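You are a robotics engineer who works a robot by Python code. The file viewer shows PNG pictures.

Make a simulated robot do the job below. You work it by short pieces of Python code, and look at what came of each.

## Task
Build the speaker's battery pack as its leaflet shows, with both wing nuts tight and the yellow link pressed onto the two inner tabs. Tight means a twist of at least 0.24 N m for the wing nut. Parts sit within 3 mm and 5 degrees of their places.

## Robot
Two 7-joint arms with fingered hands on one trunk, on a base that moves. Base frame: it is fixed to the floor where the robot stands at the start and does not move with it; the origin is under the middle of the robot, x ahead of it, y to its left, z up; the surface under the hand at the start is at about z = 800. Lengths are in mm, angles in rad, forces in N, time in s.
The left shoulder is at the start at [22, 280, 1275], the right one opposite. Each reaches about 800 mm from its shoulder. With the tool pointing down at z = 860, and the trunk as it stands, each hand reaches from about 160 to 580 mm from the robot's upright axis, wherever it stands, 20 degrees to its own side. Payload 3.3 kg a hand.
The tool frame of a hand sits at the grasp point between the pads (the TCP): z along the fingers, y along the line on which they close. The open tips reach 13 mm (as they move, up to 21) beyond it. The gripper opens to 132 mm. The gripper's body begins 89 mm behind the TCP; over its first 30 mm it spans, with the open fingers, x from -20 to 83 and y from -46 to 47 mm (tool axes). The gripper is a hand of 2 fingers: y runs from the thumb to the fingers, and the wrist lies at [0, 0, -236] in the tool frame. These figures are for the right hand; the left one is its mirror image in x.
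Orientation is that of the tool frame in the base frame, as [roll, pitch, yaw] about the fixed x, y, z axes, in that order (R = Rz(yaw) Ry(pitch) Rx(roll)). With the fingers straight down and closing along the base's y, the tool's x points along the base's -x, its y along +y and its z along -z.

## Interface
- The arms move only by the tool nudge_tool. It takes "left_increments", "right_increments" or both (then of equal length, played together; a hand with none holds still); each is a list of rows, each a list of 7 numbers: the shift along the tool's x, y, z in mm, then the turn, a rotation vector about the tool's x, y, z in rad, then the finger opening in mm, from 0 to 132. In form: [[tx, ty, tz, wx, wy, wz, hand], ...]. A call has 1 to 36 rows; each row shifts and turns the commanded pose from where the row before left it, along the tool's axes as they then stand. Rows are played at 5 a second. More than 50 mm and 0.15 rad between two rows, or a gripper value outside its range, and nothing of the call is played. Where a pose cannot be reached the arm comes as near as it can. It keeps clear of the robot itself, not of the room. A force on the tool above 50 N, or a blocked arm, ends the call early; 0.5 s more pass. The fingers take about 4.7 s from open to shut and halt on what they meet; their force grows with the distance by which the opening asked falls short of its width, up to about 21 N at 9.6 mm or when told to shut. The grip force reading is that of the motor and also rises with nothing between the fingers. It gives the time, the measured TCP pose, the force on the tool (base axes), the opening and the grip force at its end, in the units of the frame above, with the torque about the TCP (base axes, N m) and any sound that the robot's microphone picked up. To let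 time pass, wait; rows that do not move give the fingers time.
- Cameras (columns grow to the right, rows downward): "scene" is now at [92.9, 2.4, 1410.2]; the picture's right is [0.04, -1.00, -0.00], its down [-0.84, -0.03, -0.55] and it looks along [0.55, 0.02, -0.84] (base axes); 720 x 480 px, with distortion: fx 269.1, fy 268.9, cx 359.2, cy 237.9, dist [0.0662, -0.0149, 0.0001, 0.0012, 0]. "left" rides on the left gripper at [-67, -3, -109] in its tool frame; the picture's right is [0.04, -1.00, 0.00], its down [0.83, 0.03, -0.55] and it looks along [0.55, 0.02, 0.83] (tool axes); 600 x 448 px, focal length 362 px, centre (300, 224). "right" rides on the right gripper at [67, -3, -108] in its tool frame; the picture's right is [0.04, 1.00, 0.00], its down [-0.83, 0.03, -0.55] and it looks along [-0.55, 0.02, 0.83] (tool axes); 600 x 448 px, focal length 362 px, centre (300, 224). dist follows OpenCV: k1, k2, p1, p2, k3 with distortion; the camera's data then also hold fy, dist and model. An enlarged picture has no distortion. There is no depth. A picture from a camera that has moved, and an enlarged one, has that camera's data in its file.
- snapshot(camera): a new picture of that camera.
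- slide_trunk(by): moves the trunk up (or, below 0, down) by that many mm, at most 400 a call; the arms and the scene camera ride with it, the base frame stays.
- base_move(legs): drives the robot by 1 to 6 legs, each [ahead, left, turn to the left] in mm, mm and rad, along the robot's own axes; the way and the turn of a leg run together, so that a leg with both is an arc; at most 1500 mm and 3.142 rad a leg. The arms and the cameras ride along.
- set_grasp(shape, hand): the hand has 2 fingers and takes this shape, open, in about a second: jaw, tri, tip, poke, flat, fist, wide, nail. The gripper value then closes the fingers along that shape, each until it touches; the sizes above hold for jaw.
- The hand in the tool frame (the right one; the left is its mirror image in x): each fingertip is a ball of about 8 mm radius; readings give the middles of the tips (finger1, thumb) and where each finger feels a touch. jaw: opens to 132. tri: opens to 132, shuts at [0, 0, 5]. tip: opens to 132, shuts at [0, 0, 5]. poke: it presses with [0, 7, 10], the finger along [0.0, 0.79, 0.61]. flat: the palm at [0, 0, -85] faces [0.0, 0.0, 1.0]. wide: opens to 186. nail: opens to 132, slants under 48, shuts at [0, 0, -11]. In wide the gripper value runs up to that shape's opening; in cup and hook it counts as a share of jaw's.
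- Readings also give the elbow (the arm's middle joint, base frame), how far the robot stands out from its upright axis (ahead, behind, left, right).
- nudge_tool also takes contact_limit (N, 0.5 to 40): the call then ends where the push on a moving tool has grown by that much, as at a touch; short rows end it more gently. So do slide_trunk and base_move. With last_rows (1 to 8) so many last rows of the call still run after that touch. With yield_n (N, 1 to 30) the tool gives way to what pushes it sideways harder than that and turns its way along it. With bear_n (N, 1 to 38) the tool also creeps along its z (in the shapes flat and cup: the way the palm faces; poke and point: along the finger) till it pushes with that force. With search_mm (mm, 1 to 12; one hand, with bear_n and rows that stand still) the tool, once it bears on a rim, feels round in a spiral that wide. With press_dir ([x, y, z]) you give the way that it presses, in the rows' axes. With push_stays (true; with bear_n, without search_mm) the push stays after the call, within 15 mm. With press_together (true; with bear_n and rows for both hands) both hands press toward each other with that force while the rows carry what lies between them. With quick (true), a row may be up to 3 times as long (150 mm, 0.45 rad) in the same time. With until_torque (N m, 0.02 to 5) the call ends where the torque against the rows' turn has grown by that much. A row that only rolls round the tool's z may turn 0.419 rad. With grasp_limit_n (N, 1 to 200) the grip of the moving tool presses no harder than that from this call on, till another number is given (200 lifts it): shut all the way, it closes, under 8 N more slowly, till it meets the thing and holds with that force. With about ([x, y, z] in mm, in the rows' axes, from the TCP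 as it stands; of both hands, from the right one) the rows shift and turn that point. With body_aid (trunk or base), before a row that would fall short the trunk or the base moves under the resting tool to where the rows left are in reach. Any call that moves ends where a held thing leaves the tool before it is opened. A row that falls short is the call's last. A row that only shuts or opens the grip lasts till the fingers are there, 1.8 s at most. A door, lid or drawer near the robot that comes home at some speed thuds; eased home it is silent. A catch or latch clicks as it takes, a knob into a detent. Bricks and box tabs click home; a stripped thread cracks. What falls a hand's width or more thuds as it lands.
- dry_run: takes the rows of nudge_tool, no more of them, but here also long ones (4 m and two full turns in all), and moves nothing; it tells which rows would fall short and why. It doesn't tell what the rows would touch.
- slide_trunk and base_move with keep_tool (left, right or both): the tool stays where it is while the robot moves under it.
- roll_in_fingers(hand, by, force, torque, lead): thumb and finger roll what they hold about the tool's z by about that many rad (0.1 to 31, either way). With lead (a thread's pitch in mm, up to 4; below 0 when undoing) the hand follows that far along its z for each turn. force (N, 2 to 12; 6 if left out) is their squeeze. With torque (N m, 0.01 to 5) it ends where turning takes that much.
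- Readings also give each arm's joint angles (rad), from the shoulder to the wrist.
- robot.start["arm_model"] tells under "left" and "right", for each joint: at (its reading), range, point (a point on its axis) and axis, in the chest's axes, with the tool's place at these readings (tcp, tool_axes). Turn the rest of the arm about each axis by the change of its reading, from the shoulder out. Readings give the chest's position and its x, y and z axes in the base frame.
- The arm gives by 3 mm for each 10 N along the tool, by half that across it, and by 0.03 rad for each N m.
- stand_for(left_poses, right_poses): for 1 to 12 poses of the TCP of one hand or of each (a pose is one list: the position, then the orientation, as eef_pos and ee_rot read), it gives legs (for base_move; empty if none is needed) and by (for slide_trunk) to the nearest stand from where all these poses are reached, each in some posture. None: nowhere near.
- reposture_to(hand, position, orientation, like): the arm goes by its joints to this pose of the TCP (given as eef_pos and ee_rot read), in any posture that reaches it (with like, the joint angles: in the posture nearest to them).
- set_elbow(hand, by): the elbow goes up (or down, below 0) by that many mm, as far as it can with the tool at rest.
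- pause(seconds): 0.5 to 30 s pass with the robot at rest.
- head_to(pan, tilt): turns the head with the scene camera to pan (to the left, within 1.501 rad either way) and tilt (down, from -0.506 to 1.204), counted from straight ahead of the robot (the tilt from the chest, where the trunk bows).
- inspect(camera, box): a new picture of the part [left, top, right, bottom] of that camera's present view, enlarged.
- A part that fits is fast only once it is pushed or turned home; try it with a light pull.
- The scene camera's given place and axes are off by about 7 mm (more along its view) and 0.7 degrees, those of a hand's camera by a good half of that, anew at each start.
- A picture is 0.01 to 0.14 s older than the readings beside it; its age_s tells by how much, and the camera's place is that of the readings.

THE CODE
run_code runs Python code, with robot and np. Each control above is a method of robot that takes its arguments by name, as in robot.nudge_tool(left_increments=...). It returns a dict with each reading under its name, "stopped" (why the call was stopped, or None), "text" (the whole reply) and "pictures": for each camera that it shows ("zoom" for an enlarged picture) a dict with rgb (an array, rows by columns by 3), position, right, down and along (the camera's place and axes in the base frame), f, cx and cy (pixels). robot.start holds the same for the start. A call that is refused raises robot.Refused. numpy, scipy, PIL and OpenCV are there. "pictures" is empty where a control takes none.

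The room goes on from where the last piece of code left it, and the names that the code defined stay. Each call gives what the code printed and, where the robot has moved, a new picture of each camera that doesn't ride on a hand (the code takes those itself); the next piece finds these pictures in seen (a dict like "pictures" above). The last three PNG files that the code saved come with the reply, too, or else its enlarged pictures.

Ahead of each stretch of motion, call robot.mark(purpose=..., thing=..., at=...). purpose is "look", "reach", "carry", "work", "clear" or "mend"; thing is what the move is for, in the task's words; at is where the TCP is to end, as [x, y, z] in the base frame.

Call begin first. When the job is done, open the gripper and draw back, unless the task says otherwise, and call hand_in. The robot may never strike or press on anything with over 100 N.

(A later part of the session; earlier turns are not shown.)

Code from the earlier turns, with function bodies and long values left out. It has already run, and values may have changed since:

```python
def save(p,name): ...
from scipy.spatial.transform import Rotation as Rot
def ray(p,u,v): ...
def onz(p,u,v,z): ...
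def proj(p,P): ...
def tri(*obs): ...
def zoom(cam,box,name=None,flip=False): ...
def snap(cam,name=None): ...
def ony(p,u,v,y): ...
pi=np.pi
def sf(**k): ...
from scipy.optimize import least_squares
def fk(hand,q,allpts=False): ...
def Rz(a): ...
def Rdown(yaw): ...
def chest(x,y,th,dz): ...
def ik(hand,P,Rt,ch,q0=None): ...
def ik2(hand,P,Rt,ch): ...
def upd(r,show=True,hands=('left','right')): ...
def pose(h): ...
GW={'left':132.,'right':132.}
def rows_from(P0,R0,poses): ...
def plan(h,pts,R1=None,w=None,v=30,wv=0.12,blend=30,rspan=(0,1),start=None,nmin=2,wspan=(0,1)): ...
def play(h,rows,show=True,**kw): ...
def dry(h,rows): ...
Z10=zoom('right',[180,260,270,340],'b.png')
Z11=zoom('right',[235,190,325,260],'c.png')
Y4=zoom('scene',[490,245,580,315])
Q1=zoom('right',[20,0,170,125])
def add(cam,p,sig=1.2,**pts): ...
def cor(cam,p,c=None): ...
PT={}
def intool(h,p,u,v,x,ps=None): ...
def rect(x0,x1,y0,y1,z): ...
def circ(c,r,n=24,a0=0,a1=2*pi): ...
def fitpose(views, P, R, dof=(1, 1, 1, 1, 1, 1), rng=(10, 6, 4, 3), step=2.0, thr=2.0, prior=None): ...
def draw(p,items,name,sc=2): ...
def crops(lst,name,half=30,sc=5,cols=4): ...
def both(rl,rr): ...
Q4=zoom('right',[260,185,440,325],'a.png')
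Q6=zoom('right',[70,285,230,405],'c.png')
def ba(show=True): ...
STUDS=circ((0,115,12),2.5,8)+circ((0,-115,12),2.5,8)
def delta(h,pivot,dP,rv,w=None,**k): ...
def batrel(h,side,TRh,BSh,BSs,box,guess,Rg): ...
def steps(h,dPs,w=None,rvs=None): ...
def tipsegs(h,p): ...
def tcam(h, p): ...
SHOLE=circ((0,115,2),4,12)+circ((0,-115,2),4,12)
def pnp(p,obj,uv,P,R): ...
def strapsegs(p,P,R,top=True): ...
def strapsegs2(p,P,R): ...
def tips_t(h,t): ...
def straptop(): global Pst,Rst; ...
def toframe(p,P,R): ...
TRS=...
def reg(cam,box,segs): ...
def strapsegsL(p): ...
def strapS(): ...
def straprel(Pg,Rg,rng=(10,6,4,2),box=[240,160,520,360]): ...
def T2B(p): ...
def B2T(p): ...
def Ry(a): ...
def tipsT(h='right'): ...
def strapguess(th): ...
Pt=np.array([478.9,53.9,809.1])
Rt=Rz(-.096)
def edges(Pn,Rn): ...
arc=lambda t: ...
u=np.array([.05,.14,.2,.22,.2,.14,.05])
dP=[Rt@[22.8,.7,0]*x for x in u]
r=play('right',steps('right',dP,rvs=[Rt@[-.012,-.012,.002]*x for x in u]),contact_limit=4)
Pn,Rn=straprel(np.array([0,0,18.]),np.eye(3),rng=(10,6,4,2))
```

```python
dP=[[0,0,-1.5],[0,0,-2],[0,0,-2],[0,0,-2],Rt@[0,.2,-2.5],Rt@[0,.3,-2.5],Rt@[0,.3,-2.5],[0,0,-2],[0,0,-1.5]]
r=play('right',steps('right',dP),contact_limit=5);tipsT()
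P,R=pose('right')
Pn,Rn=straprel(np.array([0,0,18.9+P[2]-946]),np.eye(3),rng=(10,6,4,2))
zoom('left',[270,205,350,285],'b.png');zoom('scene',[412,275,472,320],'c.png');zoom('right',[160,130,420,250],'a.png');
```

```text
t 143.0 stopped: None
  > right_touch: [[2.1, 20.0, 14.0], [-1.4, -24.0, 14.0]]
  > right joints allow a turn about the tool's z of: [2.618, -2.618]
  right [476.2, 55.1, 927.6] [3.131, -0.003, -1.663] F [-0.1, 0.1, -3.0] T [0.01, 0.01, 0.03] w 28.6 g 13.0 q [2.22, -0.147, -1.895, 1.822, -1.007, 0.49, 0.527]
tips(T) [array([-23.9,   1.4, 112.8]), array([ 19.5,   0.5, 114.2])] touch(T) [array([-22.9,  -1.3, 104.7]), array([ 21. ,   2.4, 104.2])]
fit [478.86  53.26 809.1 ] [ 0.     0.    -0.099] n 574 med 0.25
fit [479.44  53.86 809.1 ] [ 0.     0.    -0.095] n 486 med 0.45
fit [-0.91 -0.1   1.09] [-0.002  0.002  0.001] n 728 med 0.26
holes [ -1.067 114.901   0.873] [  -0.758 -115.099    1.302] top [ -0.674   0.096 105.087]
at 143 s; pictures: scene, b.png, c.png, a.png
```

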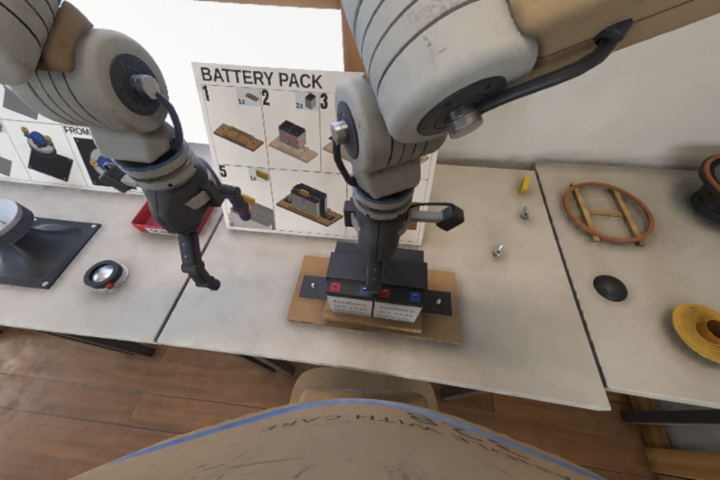

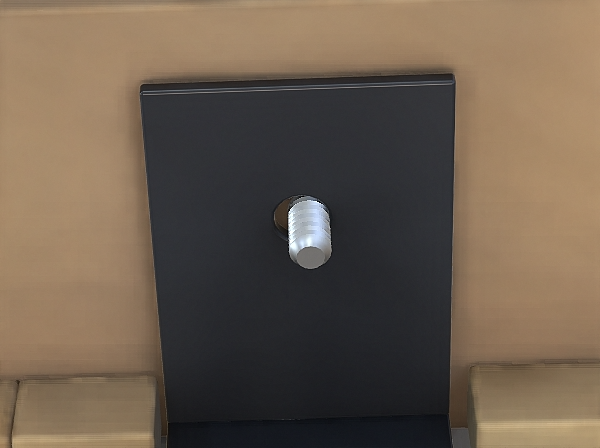

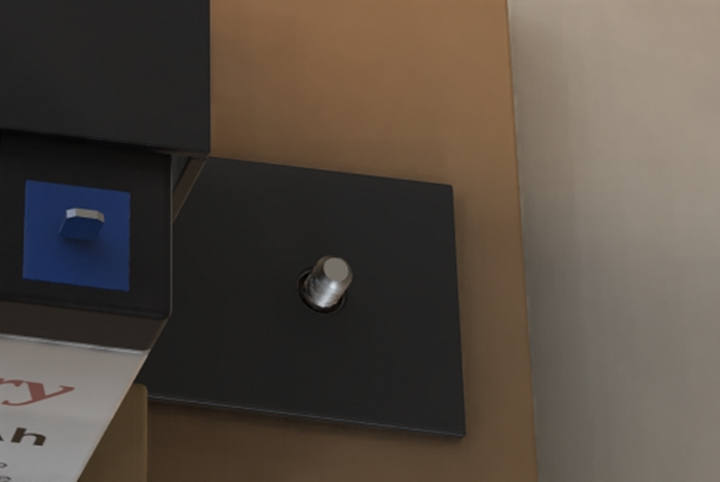

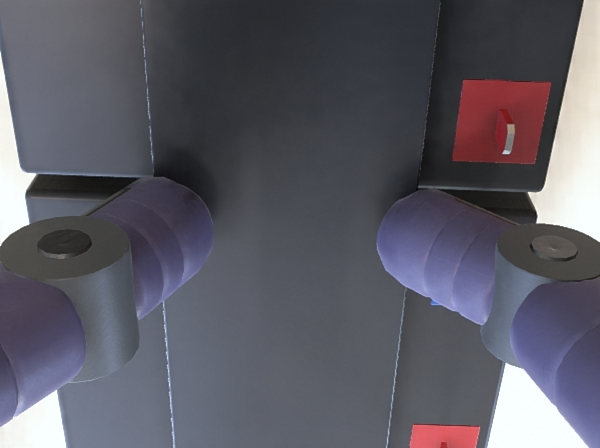

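```python
robot.mark(purpose='clear',thing='strap',at=[478,30,960])
r=play('right',steps('right',[Rt@[.5,0,-.5]])+[[0,0,0,0,0,0,36]],grasp_limit_n=200,show=False);print(r['right_gripper_width'],r['right_contact_force'])
P,R=pose('right')
r=play('right',plan('right',[P+[0,0,28],[500,-20,960]],Rdown(-1.45),v=22,blend=14,rspan=(.3,1)))
r=upd(robot.set_grasp(shape='nail',hand='right'),hands=('right',));GW['right']=132
c=lambda p:cor('right',p);s_=lambda p:cor('scene',p)
# wing top outer ends (middle of the outer top edge)
w1f=tri((c(Z11),240,310),(c(Q1),428,144),(s_(Y4),236,301));w1n=tri((c(Z11),310,193),(c(Q1),479,29),(c(Q4),78,415),(s_(Y4),197,380))
w2f=tri((c(Z10),280,167),(c(Q1),193,436),(s_(Y4),429,85));w2n=tri((c(Z10),278,73),(c(Q1),185,327),(c(Q4),480,185),(s_(Y4),435,166))
for a,b,n in((w1f,w1n,'nut1'),(w2f,w2n,'nut2')):
    d=a[0]-b[0];print(a,b,np.linalg.norm(d),np.arctan2(d[1],d[0]),(a[0]+b[0])/2,PT[n])
crops([(Q4,(110,362)),(Q4,(497,115)),(Q1,(464,84)),(Z11,(276,240)),(Y4,(204,345)),(Y4,(413,130))],'a.png',half=75,sc=3,cols=3)
Pn,Rn=straprel(np.array([0,0,1.]),np.eye(3),rng=(6,4,2))
crops([(Q4,(110,362)),(Q4,(497,115)),(Q1,(464,84)),(Z11,(276,240)),(Y4,(204,345)),(Q6,(283,290))],'b.png',half=75,sc=3,cols=3)
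```

```text
37.0 [0.2, -0.3, -0.4]
t 146.1 stopped: None
  > right joints allow a turn about the tool's z of: [2.793, -3.316]
  right [499.3, -21.4, 960.2] [3.139, -0.003, -1.448] F [-0.8, 0.0, 0.4] T [0.01, -0.02, -0.02] w 36.0 g 0.1 q [2.321, 0.099, -1.969, 1.979, -0.995, 0.531, 0.192]
t 147.0 stopped: None
  right [499.2, -21.1, 960.1] [3.139, -0.005, -1.448] F [0.6, 0.1, 0.1] T [-0.02, 0.02, -0.05] w 131.2 g 0.0 q [2.321, 0.098, -1.969, 1.977, -0.997, 0.531, 0.194]
(array([ 593.599, -202.164,  815.266]), [0.31, 0.67, 0.66]) (array([ 562.696, -187.587,  815.954]), [0.43, 0.5, 0.06, 0.21]) 34.17522937620932 -0.44074513171982266 [ 578.147 -194.876  815.61 ] [ 578.087 -194.734  807.691]
(array([ 692.749, -276.398,  814.625]), [0.33, 0.5, 0.78]) (array([ 658.716, -273.755,  815.567]), [0.6, 0.61, 0.3, 0.93]) 34.148886600402264 -0.07748632102642498 [ 675.732 -275.077  815.096] [ 675.454 -274.538  807.578]
fit [478.88  53.23 809.1 ] [ 0.     0.    -0.098] n 550 med 0.24
fit [479.4   53.75 809.1 ] [ 0.     0.    -0.095] n 483 med 0.47
fit [-0.34 -0.6   0.54] [-0.004  0.004  0.001] n 773 med 0.26
holes [ -0.455 114.394   0.075] [  -0.22  -115.604    0.999] top [  0.052  -0.187 104.535]
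at 147 s; pictures: scene, a.png, b.png
```

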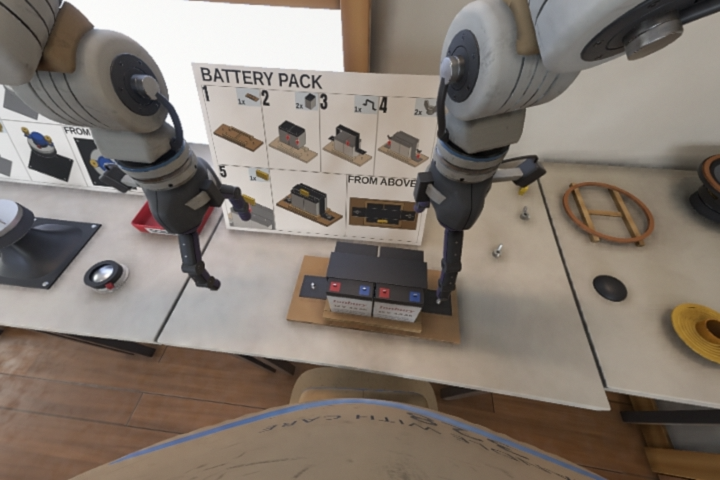

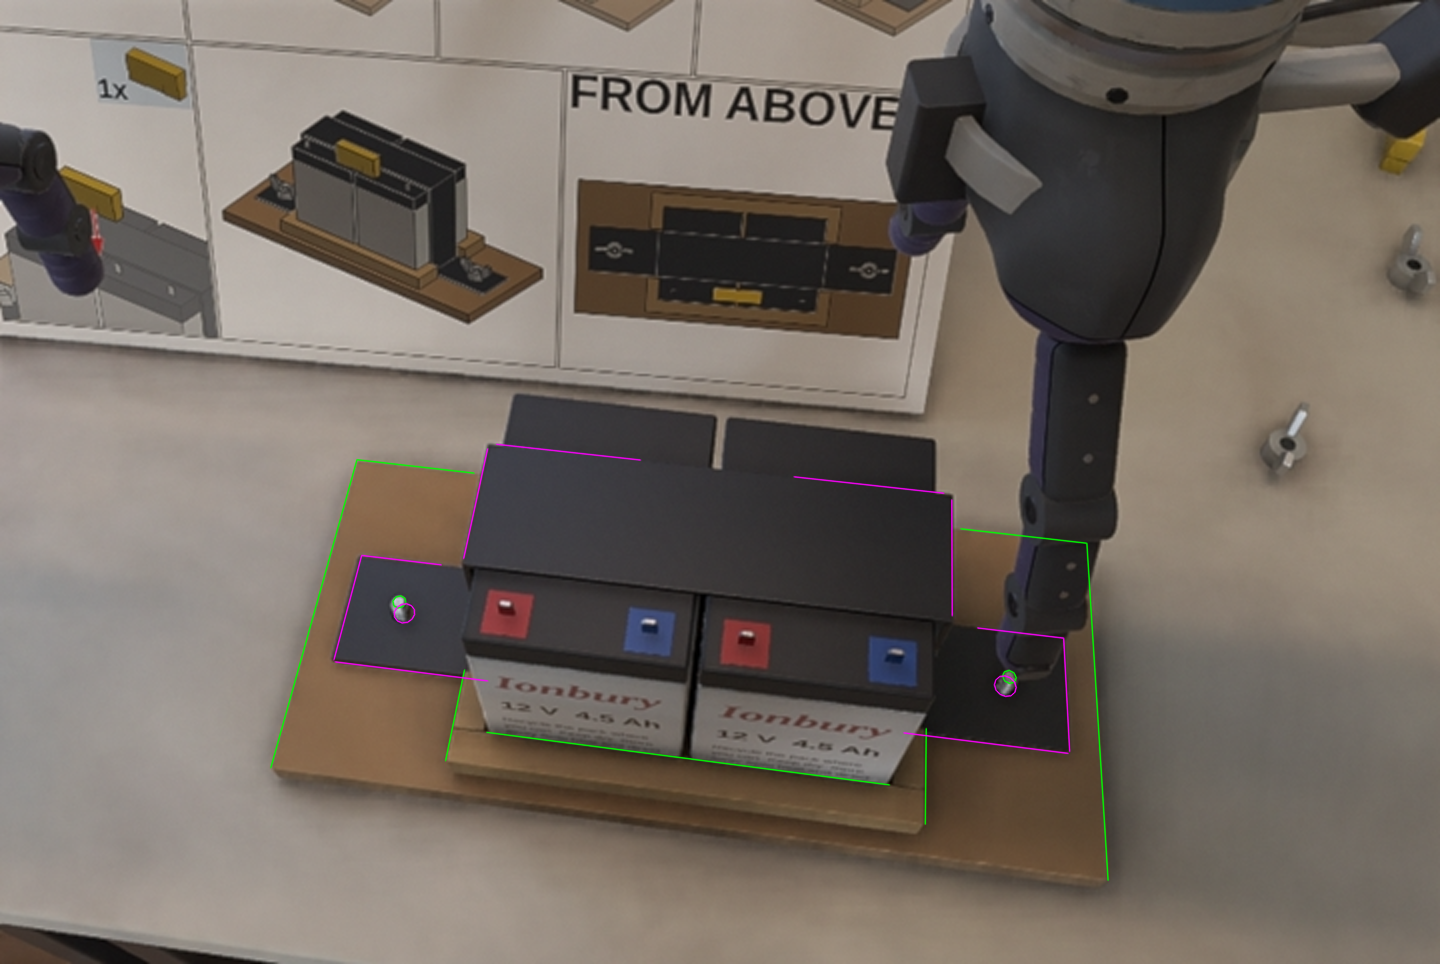

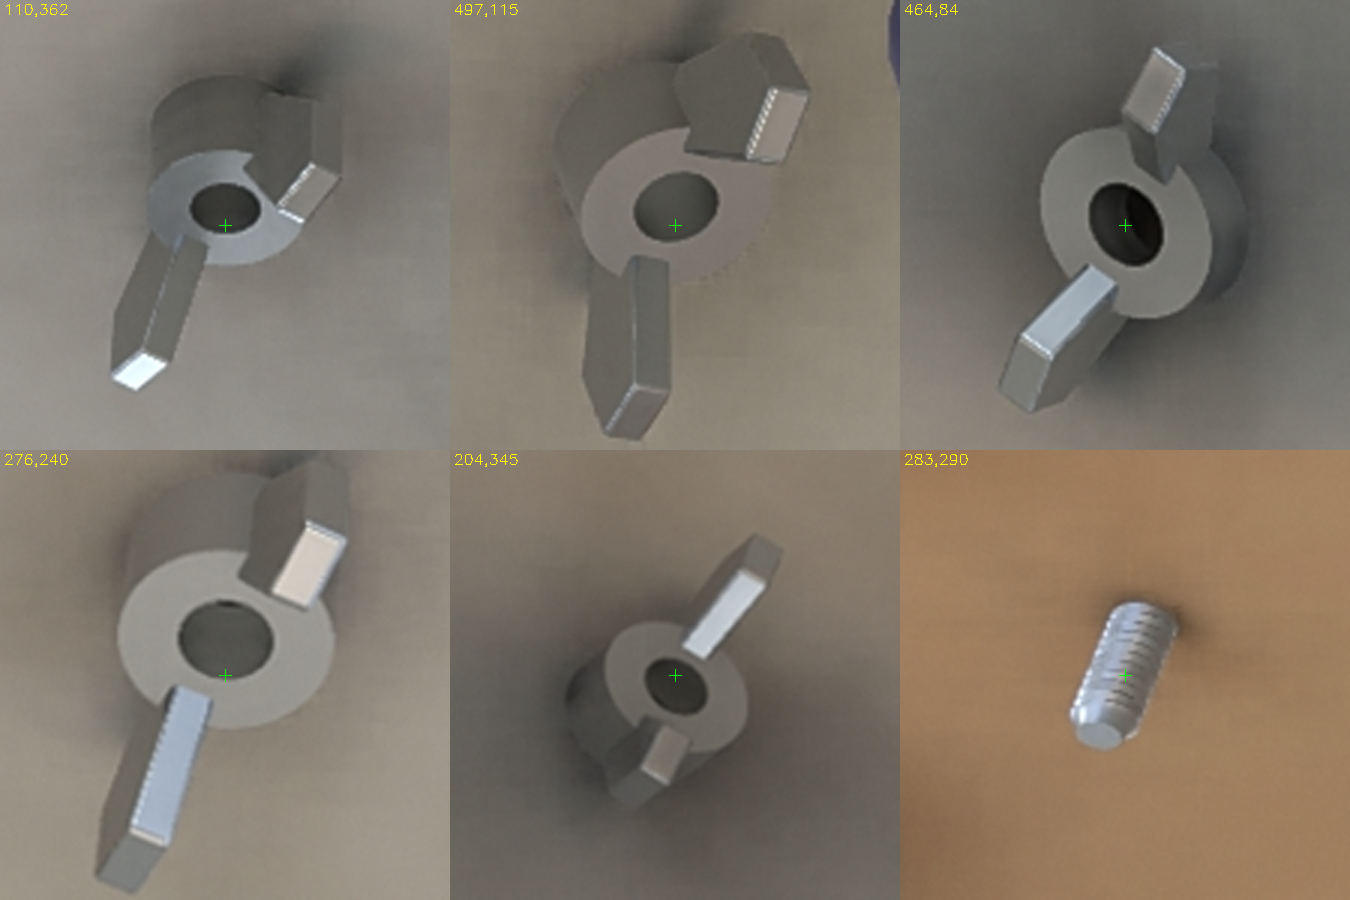

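```python
q=cor('scene',zoom('scene',[470,222,530,272],'c.png'))
N1=np.array([578.2,-194.7,838])
rows=plan('right',[[555,-150,935],N1+[0,0,30],N1],Rdown(-.44),w=26,v=13,blend=40,wspan=(0,.95),nmin=20)
d=dry('right',rows+[[0,0,45,0,0,0,26]])
if 'every row' in d['text']:
    robot.mark(purpose='reach',thing='wing nut',at=[578.2,-194.7,803])
    r=play('right',rows+[[0,0,0,0,0,0,26]]);print(r['right_fingertips'])
    R8=snap('right');t=tcam('right',R8);draw(t,[tips_t('right',t)],'a.png');Y18=zoom('scene',[450,140,640,290],'b.png')
```

```text
23 rows; dry: every row is in reach
right fingertips at the last pose, as now bent (base frame): [[547.0, -260.0, 785.0], [610.0, -127.0, 786.0]]
t 152.7 stopped: None
  > right joints allow a turn about the tool's z of: [4.538, -1.571]
  right [578.8, -193.8, 836.4] [-3.139, 0.003, -0.442] F [-0.8, 0.5, -0.7] T [0.01, 0.02, 0.0] w 24.6 g 0.1 q [1.963, 0.532, -2.197, 1.817, -1.07, 0.192, -1.466]
[[-0.8, 19.8, -11.1], [-0.4, -21.8, -11.2]]
at 153 s; pictures: scene, c.png, a.png, b.png
```

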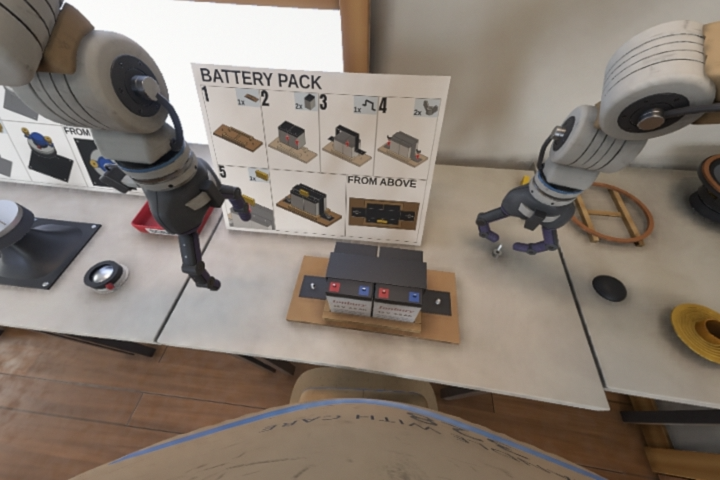

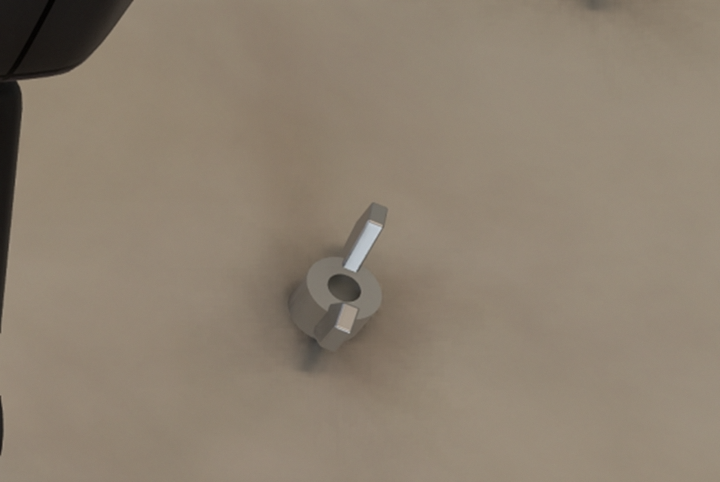

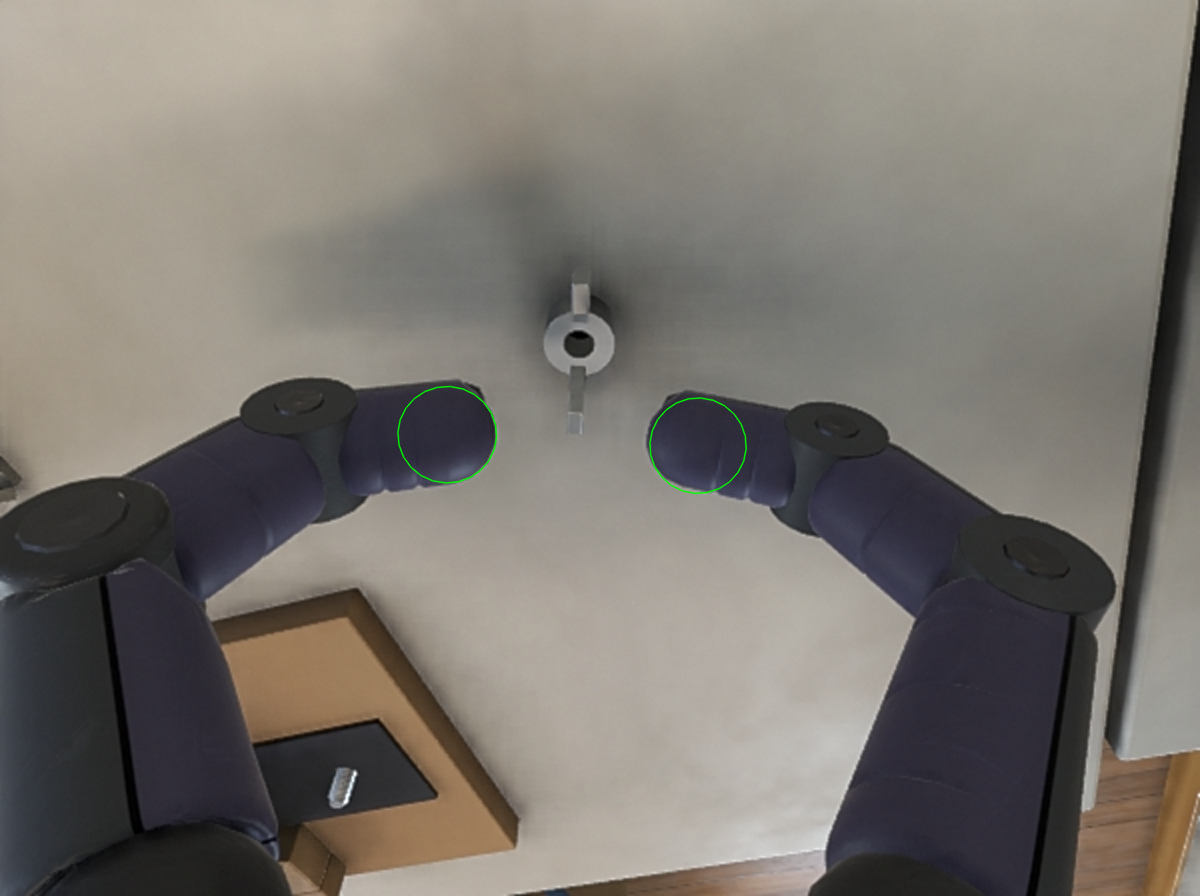

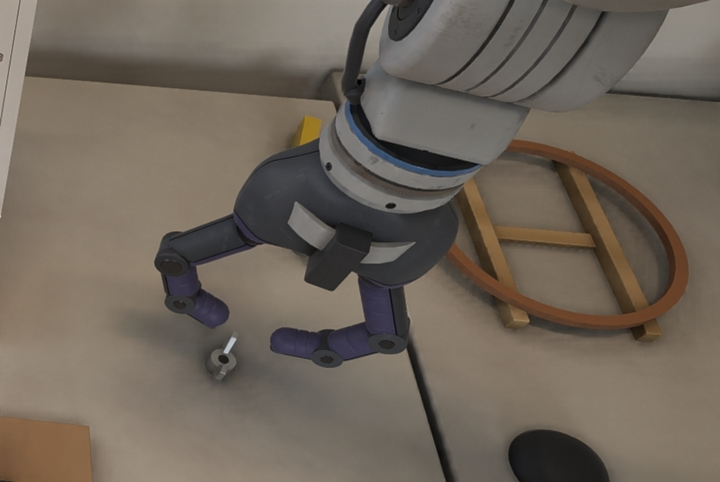

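```python
def onx(p,u,v,x):
    o,d=ray(p,u,v);return o+d*(x-o[0])/d[0]
P,R=pose('right');sT=toframe(cor('scene',Y18),P,R)
def disc(uvh,uvs):
    s=least_squares(lambda x:np.r_[proj(t,x)-uvh,(proj(sT,x*[-1,1,1])-uvs)*.5],[10,0,-20.]);return s.x.round(1),s.fun.round(1)
print('nail w25: thumb distal',disc((149.5,201),(177,303)),'mid',disc((36,260),(171,264)))
print('finger distal',disc((418,212.5),(326,359)),'mid',disc((518.5,278),(387,344)))
for n,uv,x in [('jaw28 th d',(184,197),11),('th m',(78,249),13),('f d',(403,201),10),('f m',(474,265),11),('jaw19 th d',(200,198),11),('th m',(97,247),13),('f d',(392,198),10),('f m',(459,261),11)]: print(n,onx(t,*uv,x).round(1))
zt=P[2]-808.7
print('nut in tool',onz(t,289.5,172,zt),onz(t,289.5,172,zt+1))
print('nail corners',onx(t,240,194,4.5),onx(t,335,198,4.5))
zoom('right',[190,120,400,260],'a.png');zoom('scene',[490,205,570,262],'b.png');
```

```text
nail w25: thumb distal (array([  7.6, -43.2, -15.7]), array([ 0. , -0.1,  0. , -0.4])) mid (array([  9.6, -57.9, -47.3]), array([-0. ,  0. , -0. ,  0.1]))
finger distal (array([ 3.1, 42.9, -9.3]), array([ 0.3,  0.1, -0.9,  0.1])) mid (array([  4.6,  59.6, -42.1]), array([-0. , -0.1,  0.2, -0.4]))
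jaw28 th d [ 11.  -31.5 -18.4]
th m [ 13.  -47.6 -47. ]
f d [ 10.   35.2 -13.9]
f m [ 11.   44.7 -45.3]
jaw19 th d [ 11.  -26.7 -18.6]
th m [ 13.  -43.8 -46. ]
f d [ 10.   32.1 -12.3]
f m [ 11.   41.6 -44. ]
nut in tool [-1.687 -1.034 27.7  ] [-2.169 -1.046 28.7  ]
nail corners [  4.5   -17.291  -3.761] [ 4.5   15.202 -3.988]
at 153 s; pictures: a.png, b.png
```

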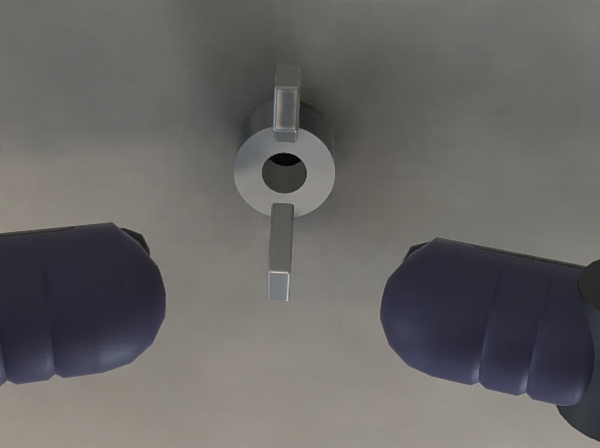

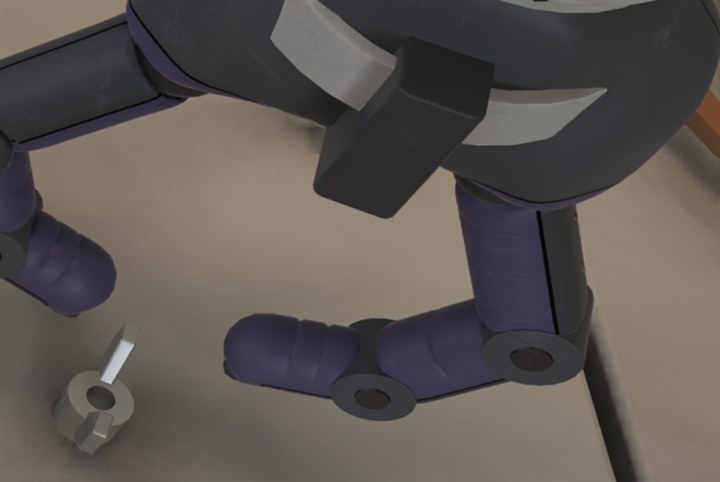

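```python
r=play('right',[[-.3,0,4,0,0,0,26],[-.6,0,10,0,0,0,26],[-.5,0,10,0,0,0,26],[-.2,0,6,0,0,0,26],[0,0,3,0,0,0,26]])
HUB=circ((0,0,0),7,24);HOLE=circ((0,0,0),3.05,16)
WING=[]
for s in(1,-1):
    WING+=[((s*4,1.5,0),(s*11.5,1.5,10)),((s*4,-1.5,0),(s*11.5,-1.5,10)),((s*11.5,1.5,10),(s*17,1.5,7.5)),((s*11.5,-1.5,10),(s*17,-1.5,7.5)),((s*17,1.5,7.5),(s*17,-1.5,7.5)),((s*11.5,1.5,10),(s*11.5,-1.5,10))]
NUT=HUB+HOLE+WING
def nutfit(h,Pg,Rg,dof=(1,1,1,0,0,1),box=[220,130,360,260],name='a.png',rng=(14,8,4,3),segs=None):
    t=tcam(h,zoom(h,box));segs=segs or NUT
    Pn_,Rn_=fitpose([(t,segs)],Pg,Rg,dof=dof,rng=rng,step=.7,thr=1.5)
    draw(t,[(NUT,Pn_,Rn_),tips_t(h,t)],name);return Pn_,Rn_
RX=Rot.from_euler('x',pi).as_matrix()
P,R=pose('right');Pnt,Rnt=nutfit('right',np.array([0,-1,P[2]-808.7]),RX);print(r['right_fingertips'])
```

```text
t 154.0 stopped: None
  > right joints allow a turn about the tool's z of: [4.538, -1.571]
  right [577.4, -192.1, 802.7] [-3.139, 0.004, -0.442] F [-0.7, -0.3, 1.2] T [0.0, -0.03, -0.02] w 24.6 g 0.1 q [1.876, 0.515, -2.215, 1.782, -1.023, 0.127, -1.477]
fit [  5.02   0.08 -13.67] [3.142 0.    0.012] n 129 med 0.6
[[-0.8, 19.8, -11.1], [-0.4, -21.8, -11.2]]
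at 154 s; pictures: scene, a.png
```

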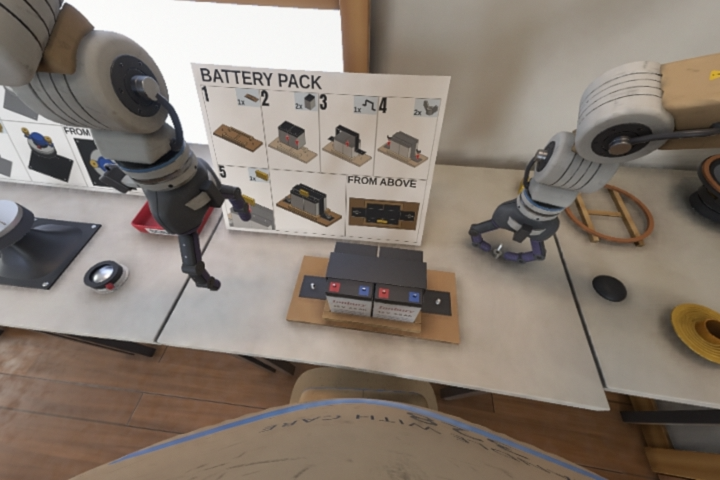

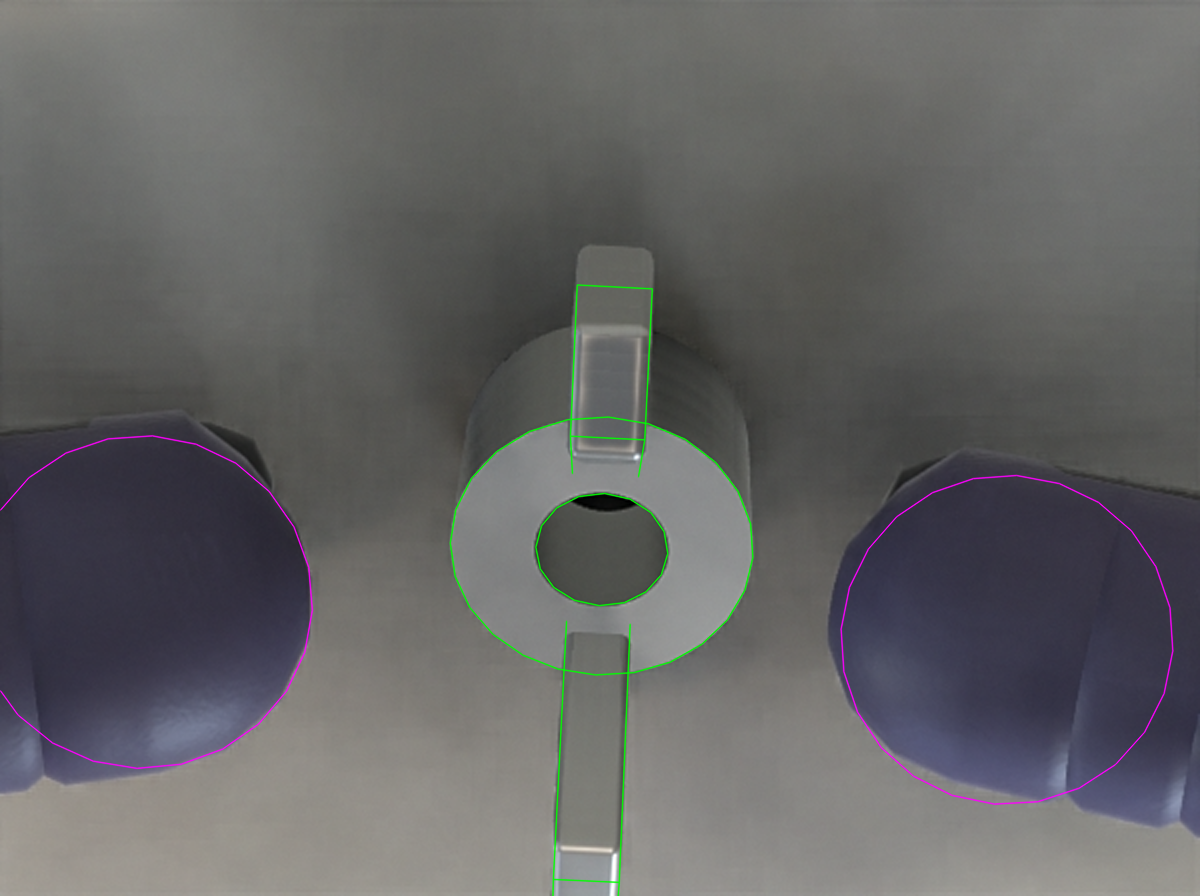

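```python
t=tcam('right',zoom('right',[220,130,360,260]));c0=onz(t,301,274.5,-6.5)
def rh(a,b):
    s=least_squares(lambda x:np.r_[proj(t,c0+[x[0],0,-x[1]])[1]-a,proj(t,c0+[-x[0],0,-x[1]])[1]-b],[10,10]);return s.x
print(c0,rh(457/2,850/2),onz(t,298,634/2,-6.5)-c0,onx(t,306,330/2,c0[0]+17.1)-c0)
r1,h1=rh(457/2,850/2);h2=-(onx(t,306,330/2,c0[0]+17.1)-c0)[2]
HUB=circ((0,0,0),7.5,24);HOLE=circ((0,0,0),3.3,16);WING=[]
for s in(1,-1):
    for y in(1.55,-1.55): WING+=[((s*4.7,y,0),(s*r1,y,h1)),((s*r1,y,h1),(s*17.1,y,h2))]
    WING+=[((s*17.1,1.5,h2),(s*17.1,-1.5,h2)),((s*r1,1.5,h1),(s*r1,-1.5,h1))]
NUT=HUB+HOLE+WING
r=play('right',[[0,1.1,.8,0,0,0,26]]+[[0,0,0,0,0,0,26]]*4,bear_n=3)
Pnt,Rnt=nutfit('right',np.array([0,-1,-8.5]),RX,box=[220,130,370,280])
```

```text
[ 0.68  0.04 -6.5 ] [10.968 10.126] [-5.071 -0.16  -0.   ] [ 17.1     0.175 -10.026]
t 155.2 stopped: None
  > left_mean force: [-0.08, 0.03, 0.21]
  > right_mean force: [0.06, 0.02, 0.25]
  > right_touch: [[2.7, 17.6, -3.8], -]
  > right joints allow a turn about the tool's z of: [4.538, -1.571]
  right [576.1, -193.1, 797.3] [-3.139, 0.003, -0.442] F [0.2, -0.3, 1.4] T [-0.02, 0.0, 0.02] w 24.5 g 0.1 q [1.864, 0.518, -2.22, 1.778, -1.016, 0.115, -1.484]
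fit [  0.52  -1.75 -12.14] [3.142 0.    0.006] n 161 med 1.08
at 155 s; pictures: scene, a.png
```

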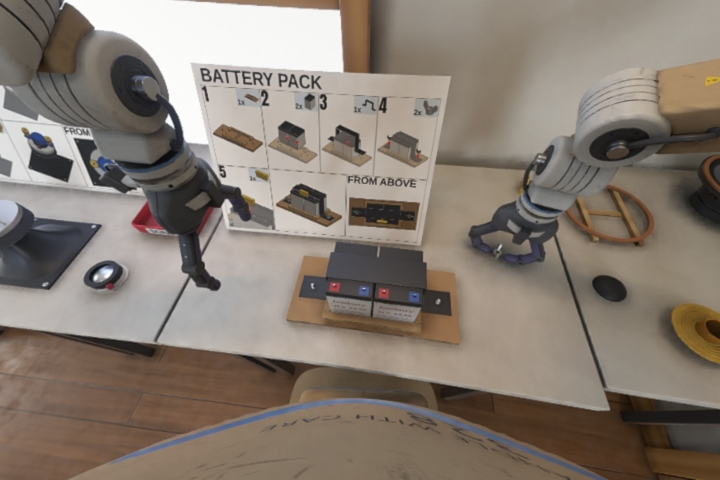

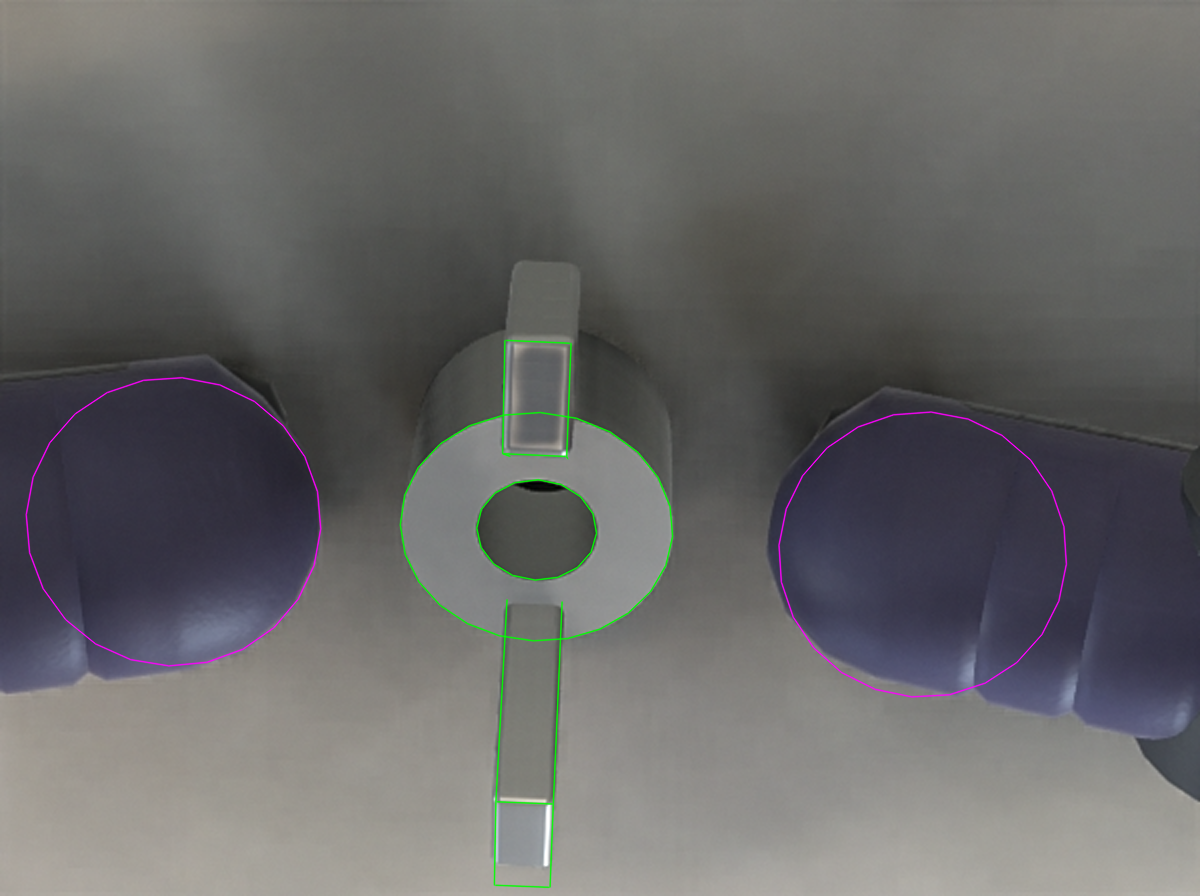

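```python
t=tcam('right',zoom('right',[220,130,370,280]));c0=Pnt.copy()
r1,h1=rh(452/2,800/2);r2,h2=rh(340/2,866/2);print(r1,h1,r2,h2)
WING=[]
for s in(1,-1):
    for y in(1.55,-1.55): WING+=[((s*4.9,y,0),(s*r1,y,h1)),((s*r1,y,h1),(s*r2,y,h2))]
    WING+=[((s*r2,1.5,h2),(s*r2,-1.5,h2)),((s*r1,1.5,h1),(s*r1,-1.5,h1))]
NUT=HUB+HOLE+WING
r=play('right',[[0,0,0,0,0,0,0]]*2,bear_n=3,grasp_limit_n=5);print(r['right_fingertips'])
Pnt,Rnt=nutfit('right',Pnt,Rnt,dof=(1,)*6,box=[220,130,370,280])
```

```text
10.981465998249853 9.861976014873477 16.59615904944071 8.906609646137616
t 156.6 stopped: None
  > left_mean force: [0.24, 0.09, 0.05]
  > right_mean force: [-0.36, -0.41, 2.75]
  > right_touch: [[0.7, 8.4, -10.6], [0.6, -11.1, -8.9]]
  > right joints allow a turn about the tool's z of: [4.538, -1.571]
  right [576.6, -192.9, 796.1] [-3.139, 0.003, -0.442] F [0.4, 0.3, 2.6] T [0.0, 0.01, -0.01] w 13.4 g 3.3 q [1.861, 0.517, -2.22, 1.775, -1.012, 0.113, -1.484]
[[-0.1, 12.6, -11.7], [0.2, -14.9, -11.8]]
fit [  0.93  -1.9  -13.01] [ 3.119 -0.015  0.015] n 151 med 0.56
at 157 s; pictures: scene, a.png
```

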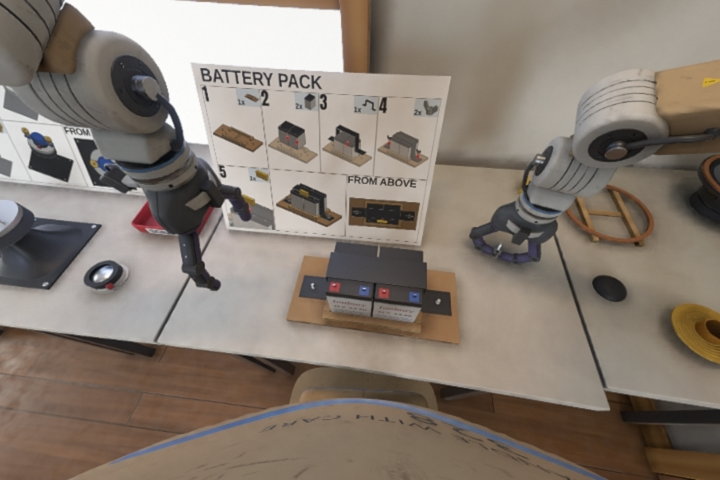

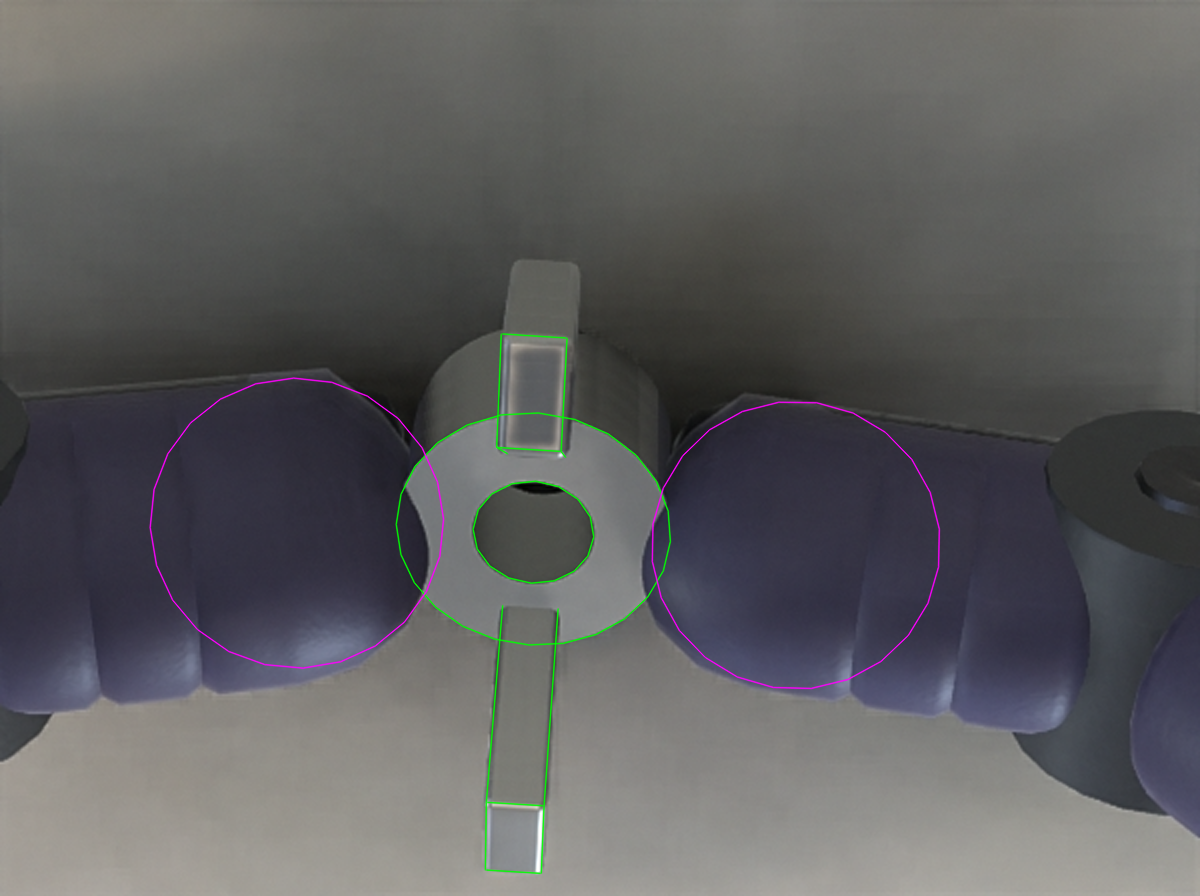

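```python
SR=T2B([0,-115,13.7]);print(SR)
robot.mark(purpose='carry',thing='wing nut',at=[SR[0],SR[1],816])
r=play('right',steps('right',[[0,0,4],[0,0,8],[0,0,8]]))
Pnt,Rnt=nutfit('right',Pnt,Rnt,dof=(1,)*6,box=[220,130,370,280])
if not r['stopped'] and abs(Pnt[2]+13)<2.5 and r['right_gripper_width']>8:
    Rg=Rdown(-1.29);tg=SR-Rg@[Pnt[0],Pnt[1],0];tg[2]=824
    rows=plan('right',[[490,-130,838],[tg[0],tg[1],834],tg],Rg,v=20,blend=25,rspan=(0,.7))
    d=dry('right',rows)
    if 'every row' in d['text']:
        r=play('right',rows)
        Pnt,Rnt=nutfit('right',Pnt,Rnt,dof=(1,)*6,box=[220,130,370,280])
        Y19=zoom('scene',[380,200,530,360],'b.png');Y20=zoom('scene',[415,275,475,320],'c.png')
```

```text
[467.877 -60.57  822.8  ]
t 157.6 stopped: None
  > right_touch: [[2.0, 7.5, -11.2], [2.2, -8.2, -12.3]]
  > right joints allow a turn about the tool's z of: [4.538, -1.571]
  right [575.4, -193.6, 815.7] [-3.137, 0.003, -0.444] F [-0.3, -0.3, -0.5] T [0.0, -0.04, 0.0] w 12.1 g 2.9 q [1.909, 0.531, -2.201, 1.803, -1.047, 0.147, -1.471]
fit [  0.68  -1.94 -11.63] [ 3.11  -0.025  0.023] n 156 med 0.61
13 rows; dry: every row is in reach
right fingertips at the last pose, as now bent (base frame): [[454.0, -64.0, 834.0], [481.0, -56.0, 835.0]]
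t 160.6 stopped: None
  > right_touch: [[2.3, 6.6, -11.9], [1.3, -8.1, -11.6]]
  > right joints allow a turn about the tool's z of: [2.967, -3.142]
  right [465.9, -59.1, 824.4] [3.141, -0.004, -1.283] F [0.3, 0.5, 0.8] T [-0.02, -0.01, -0.04] w 11.0 g 3.2 q [1.84, 0.187, -1.958, 2.145, -1.166, 0.009, 0.052]
fit [  1.83  -1.72 -12.68] [-3.139 -0.008  0.033] n 158 med 0.73
at 161 s; pictures: scene, a.png, b.png, c.png
```

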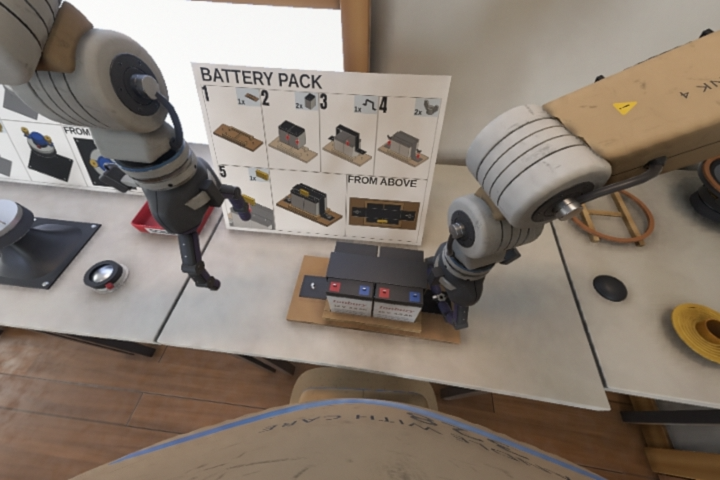

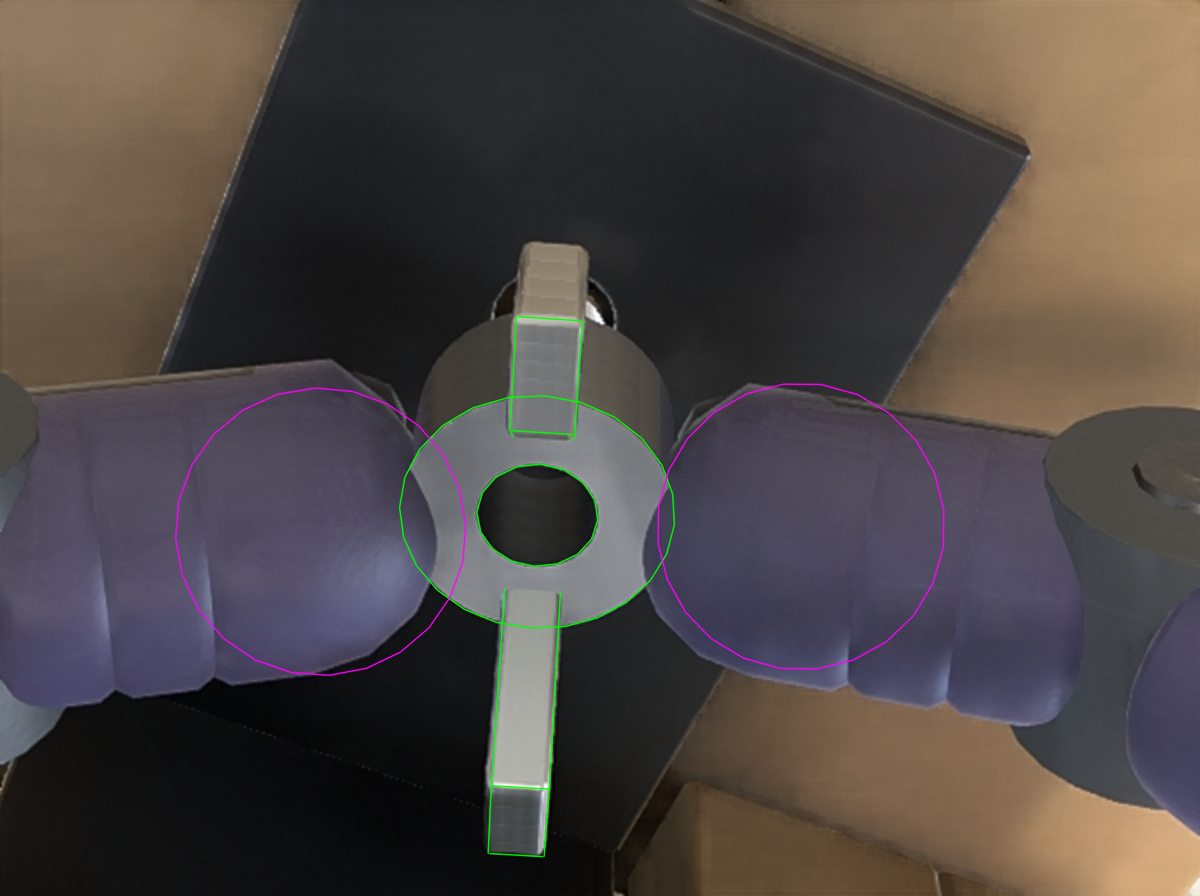

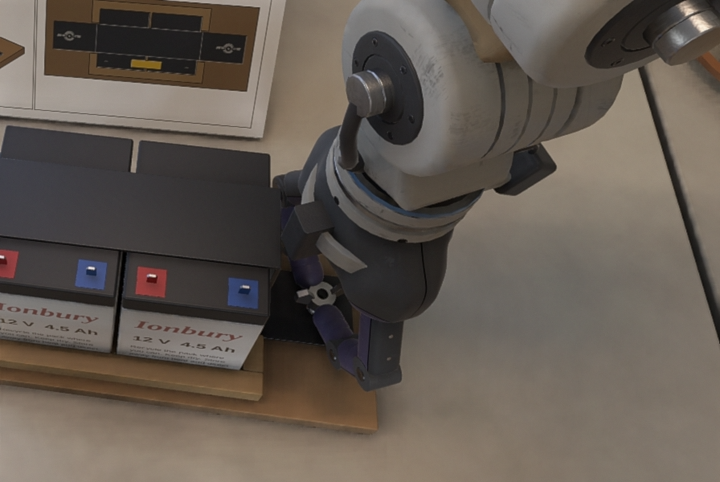

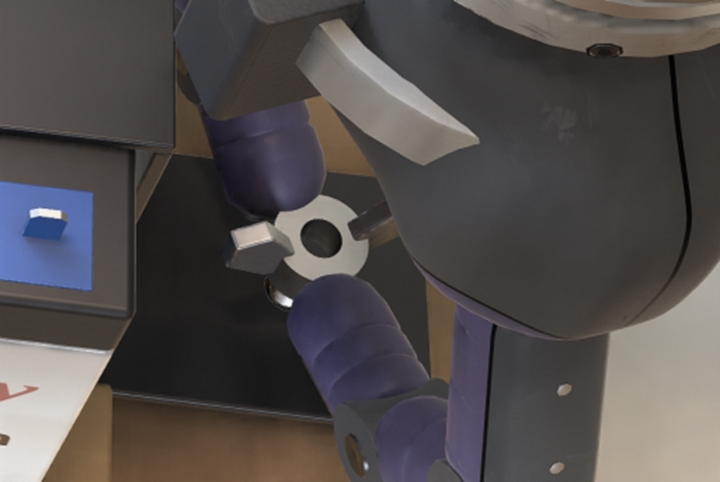

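```python
def endsegs(s):
    S=[((-65,s*150,0),(65,s*150,0)),((65,s*150,0),(65,s*125,0)),((-65,s*150,0),(-65,s*125,0)),((-22,s*137.5,2),(22,s*137.5,2))]
    for sx in(1,-1): S+=[((sx*22,s*137.5,2),(sx*22,s*122,2)),((sx*24,s*84.5,14),(sx*46,s*84.5,14)),((sx*24,s*84.5,14),(sx*24,s*73,14)),((sx*24,s*72.5,14),(sx*46,s*72.5,14))]
    return S
t=tcam('right',snap('right'));P,R=pose('right')
Ptt,Rtt=fitpose([(t,endsegs(-1))],R.T@(Pt+[0,0,1.5]-P),R.T@Rt,dof=(1,1,1,0,0,1),rng=(6,4,2),step=1)
draw(t,[(endsegs(-1)+STUDS+SHOLE,Ptt,Rtt)],'a.png')
print('stud top in tool',Ptt+Rtt@[0,-115,12],'nut bottom',Pnt+Rnt@[0,0,-9])
tz=tcam('right',zoom('right',[220,130,370,280]));print('hole',onz(tz,555/2,322/2,(Ptt+Rtt@[0,-115,2])[2]))
q=cor('scene',Y19);P1,R1_=fitpose([(q,TRS)],Pt,Rt,dof=(1,1,0,0,0,0),rng=(6,4,2),step=1);q=toframe(cor('scene',Y20),P1,R1_)
zz=(Rtt.T@(Pnt-Ptt));print('nut top in tray (hand cam)',zz,'scene',onz(q,321,238,zz[2]),'hole',onz(q,288,286,2))
```

```text
fit [-106.1   -44.67   13.66] [-3.138 -0.001 -1.185] n 276 med 0.26
stud top in tool [ 0.518 -1.445  2.113] nut bottom [ 1.761 -1.746 -3.684]
hole [ 0.765 -1.48  12.113]
fit [478.95  53.89 809.1 ] [ 0.     0.    -0.096] n 219 med 0.33
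nut top in tray (hand cam) [   0.734 -116.054   26.801] scene [  -0.331 -115.722   26.801] hole [   0.551 -116.184    2.   ]
at 161 s; pictures: a.png
```

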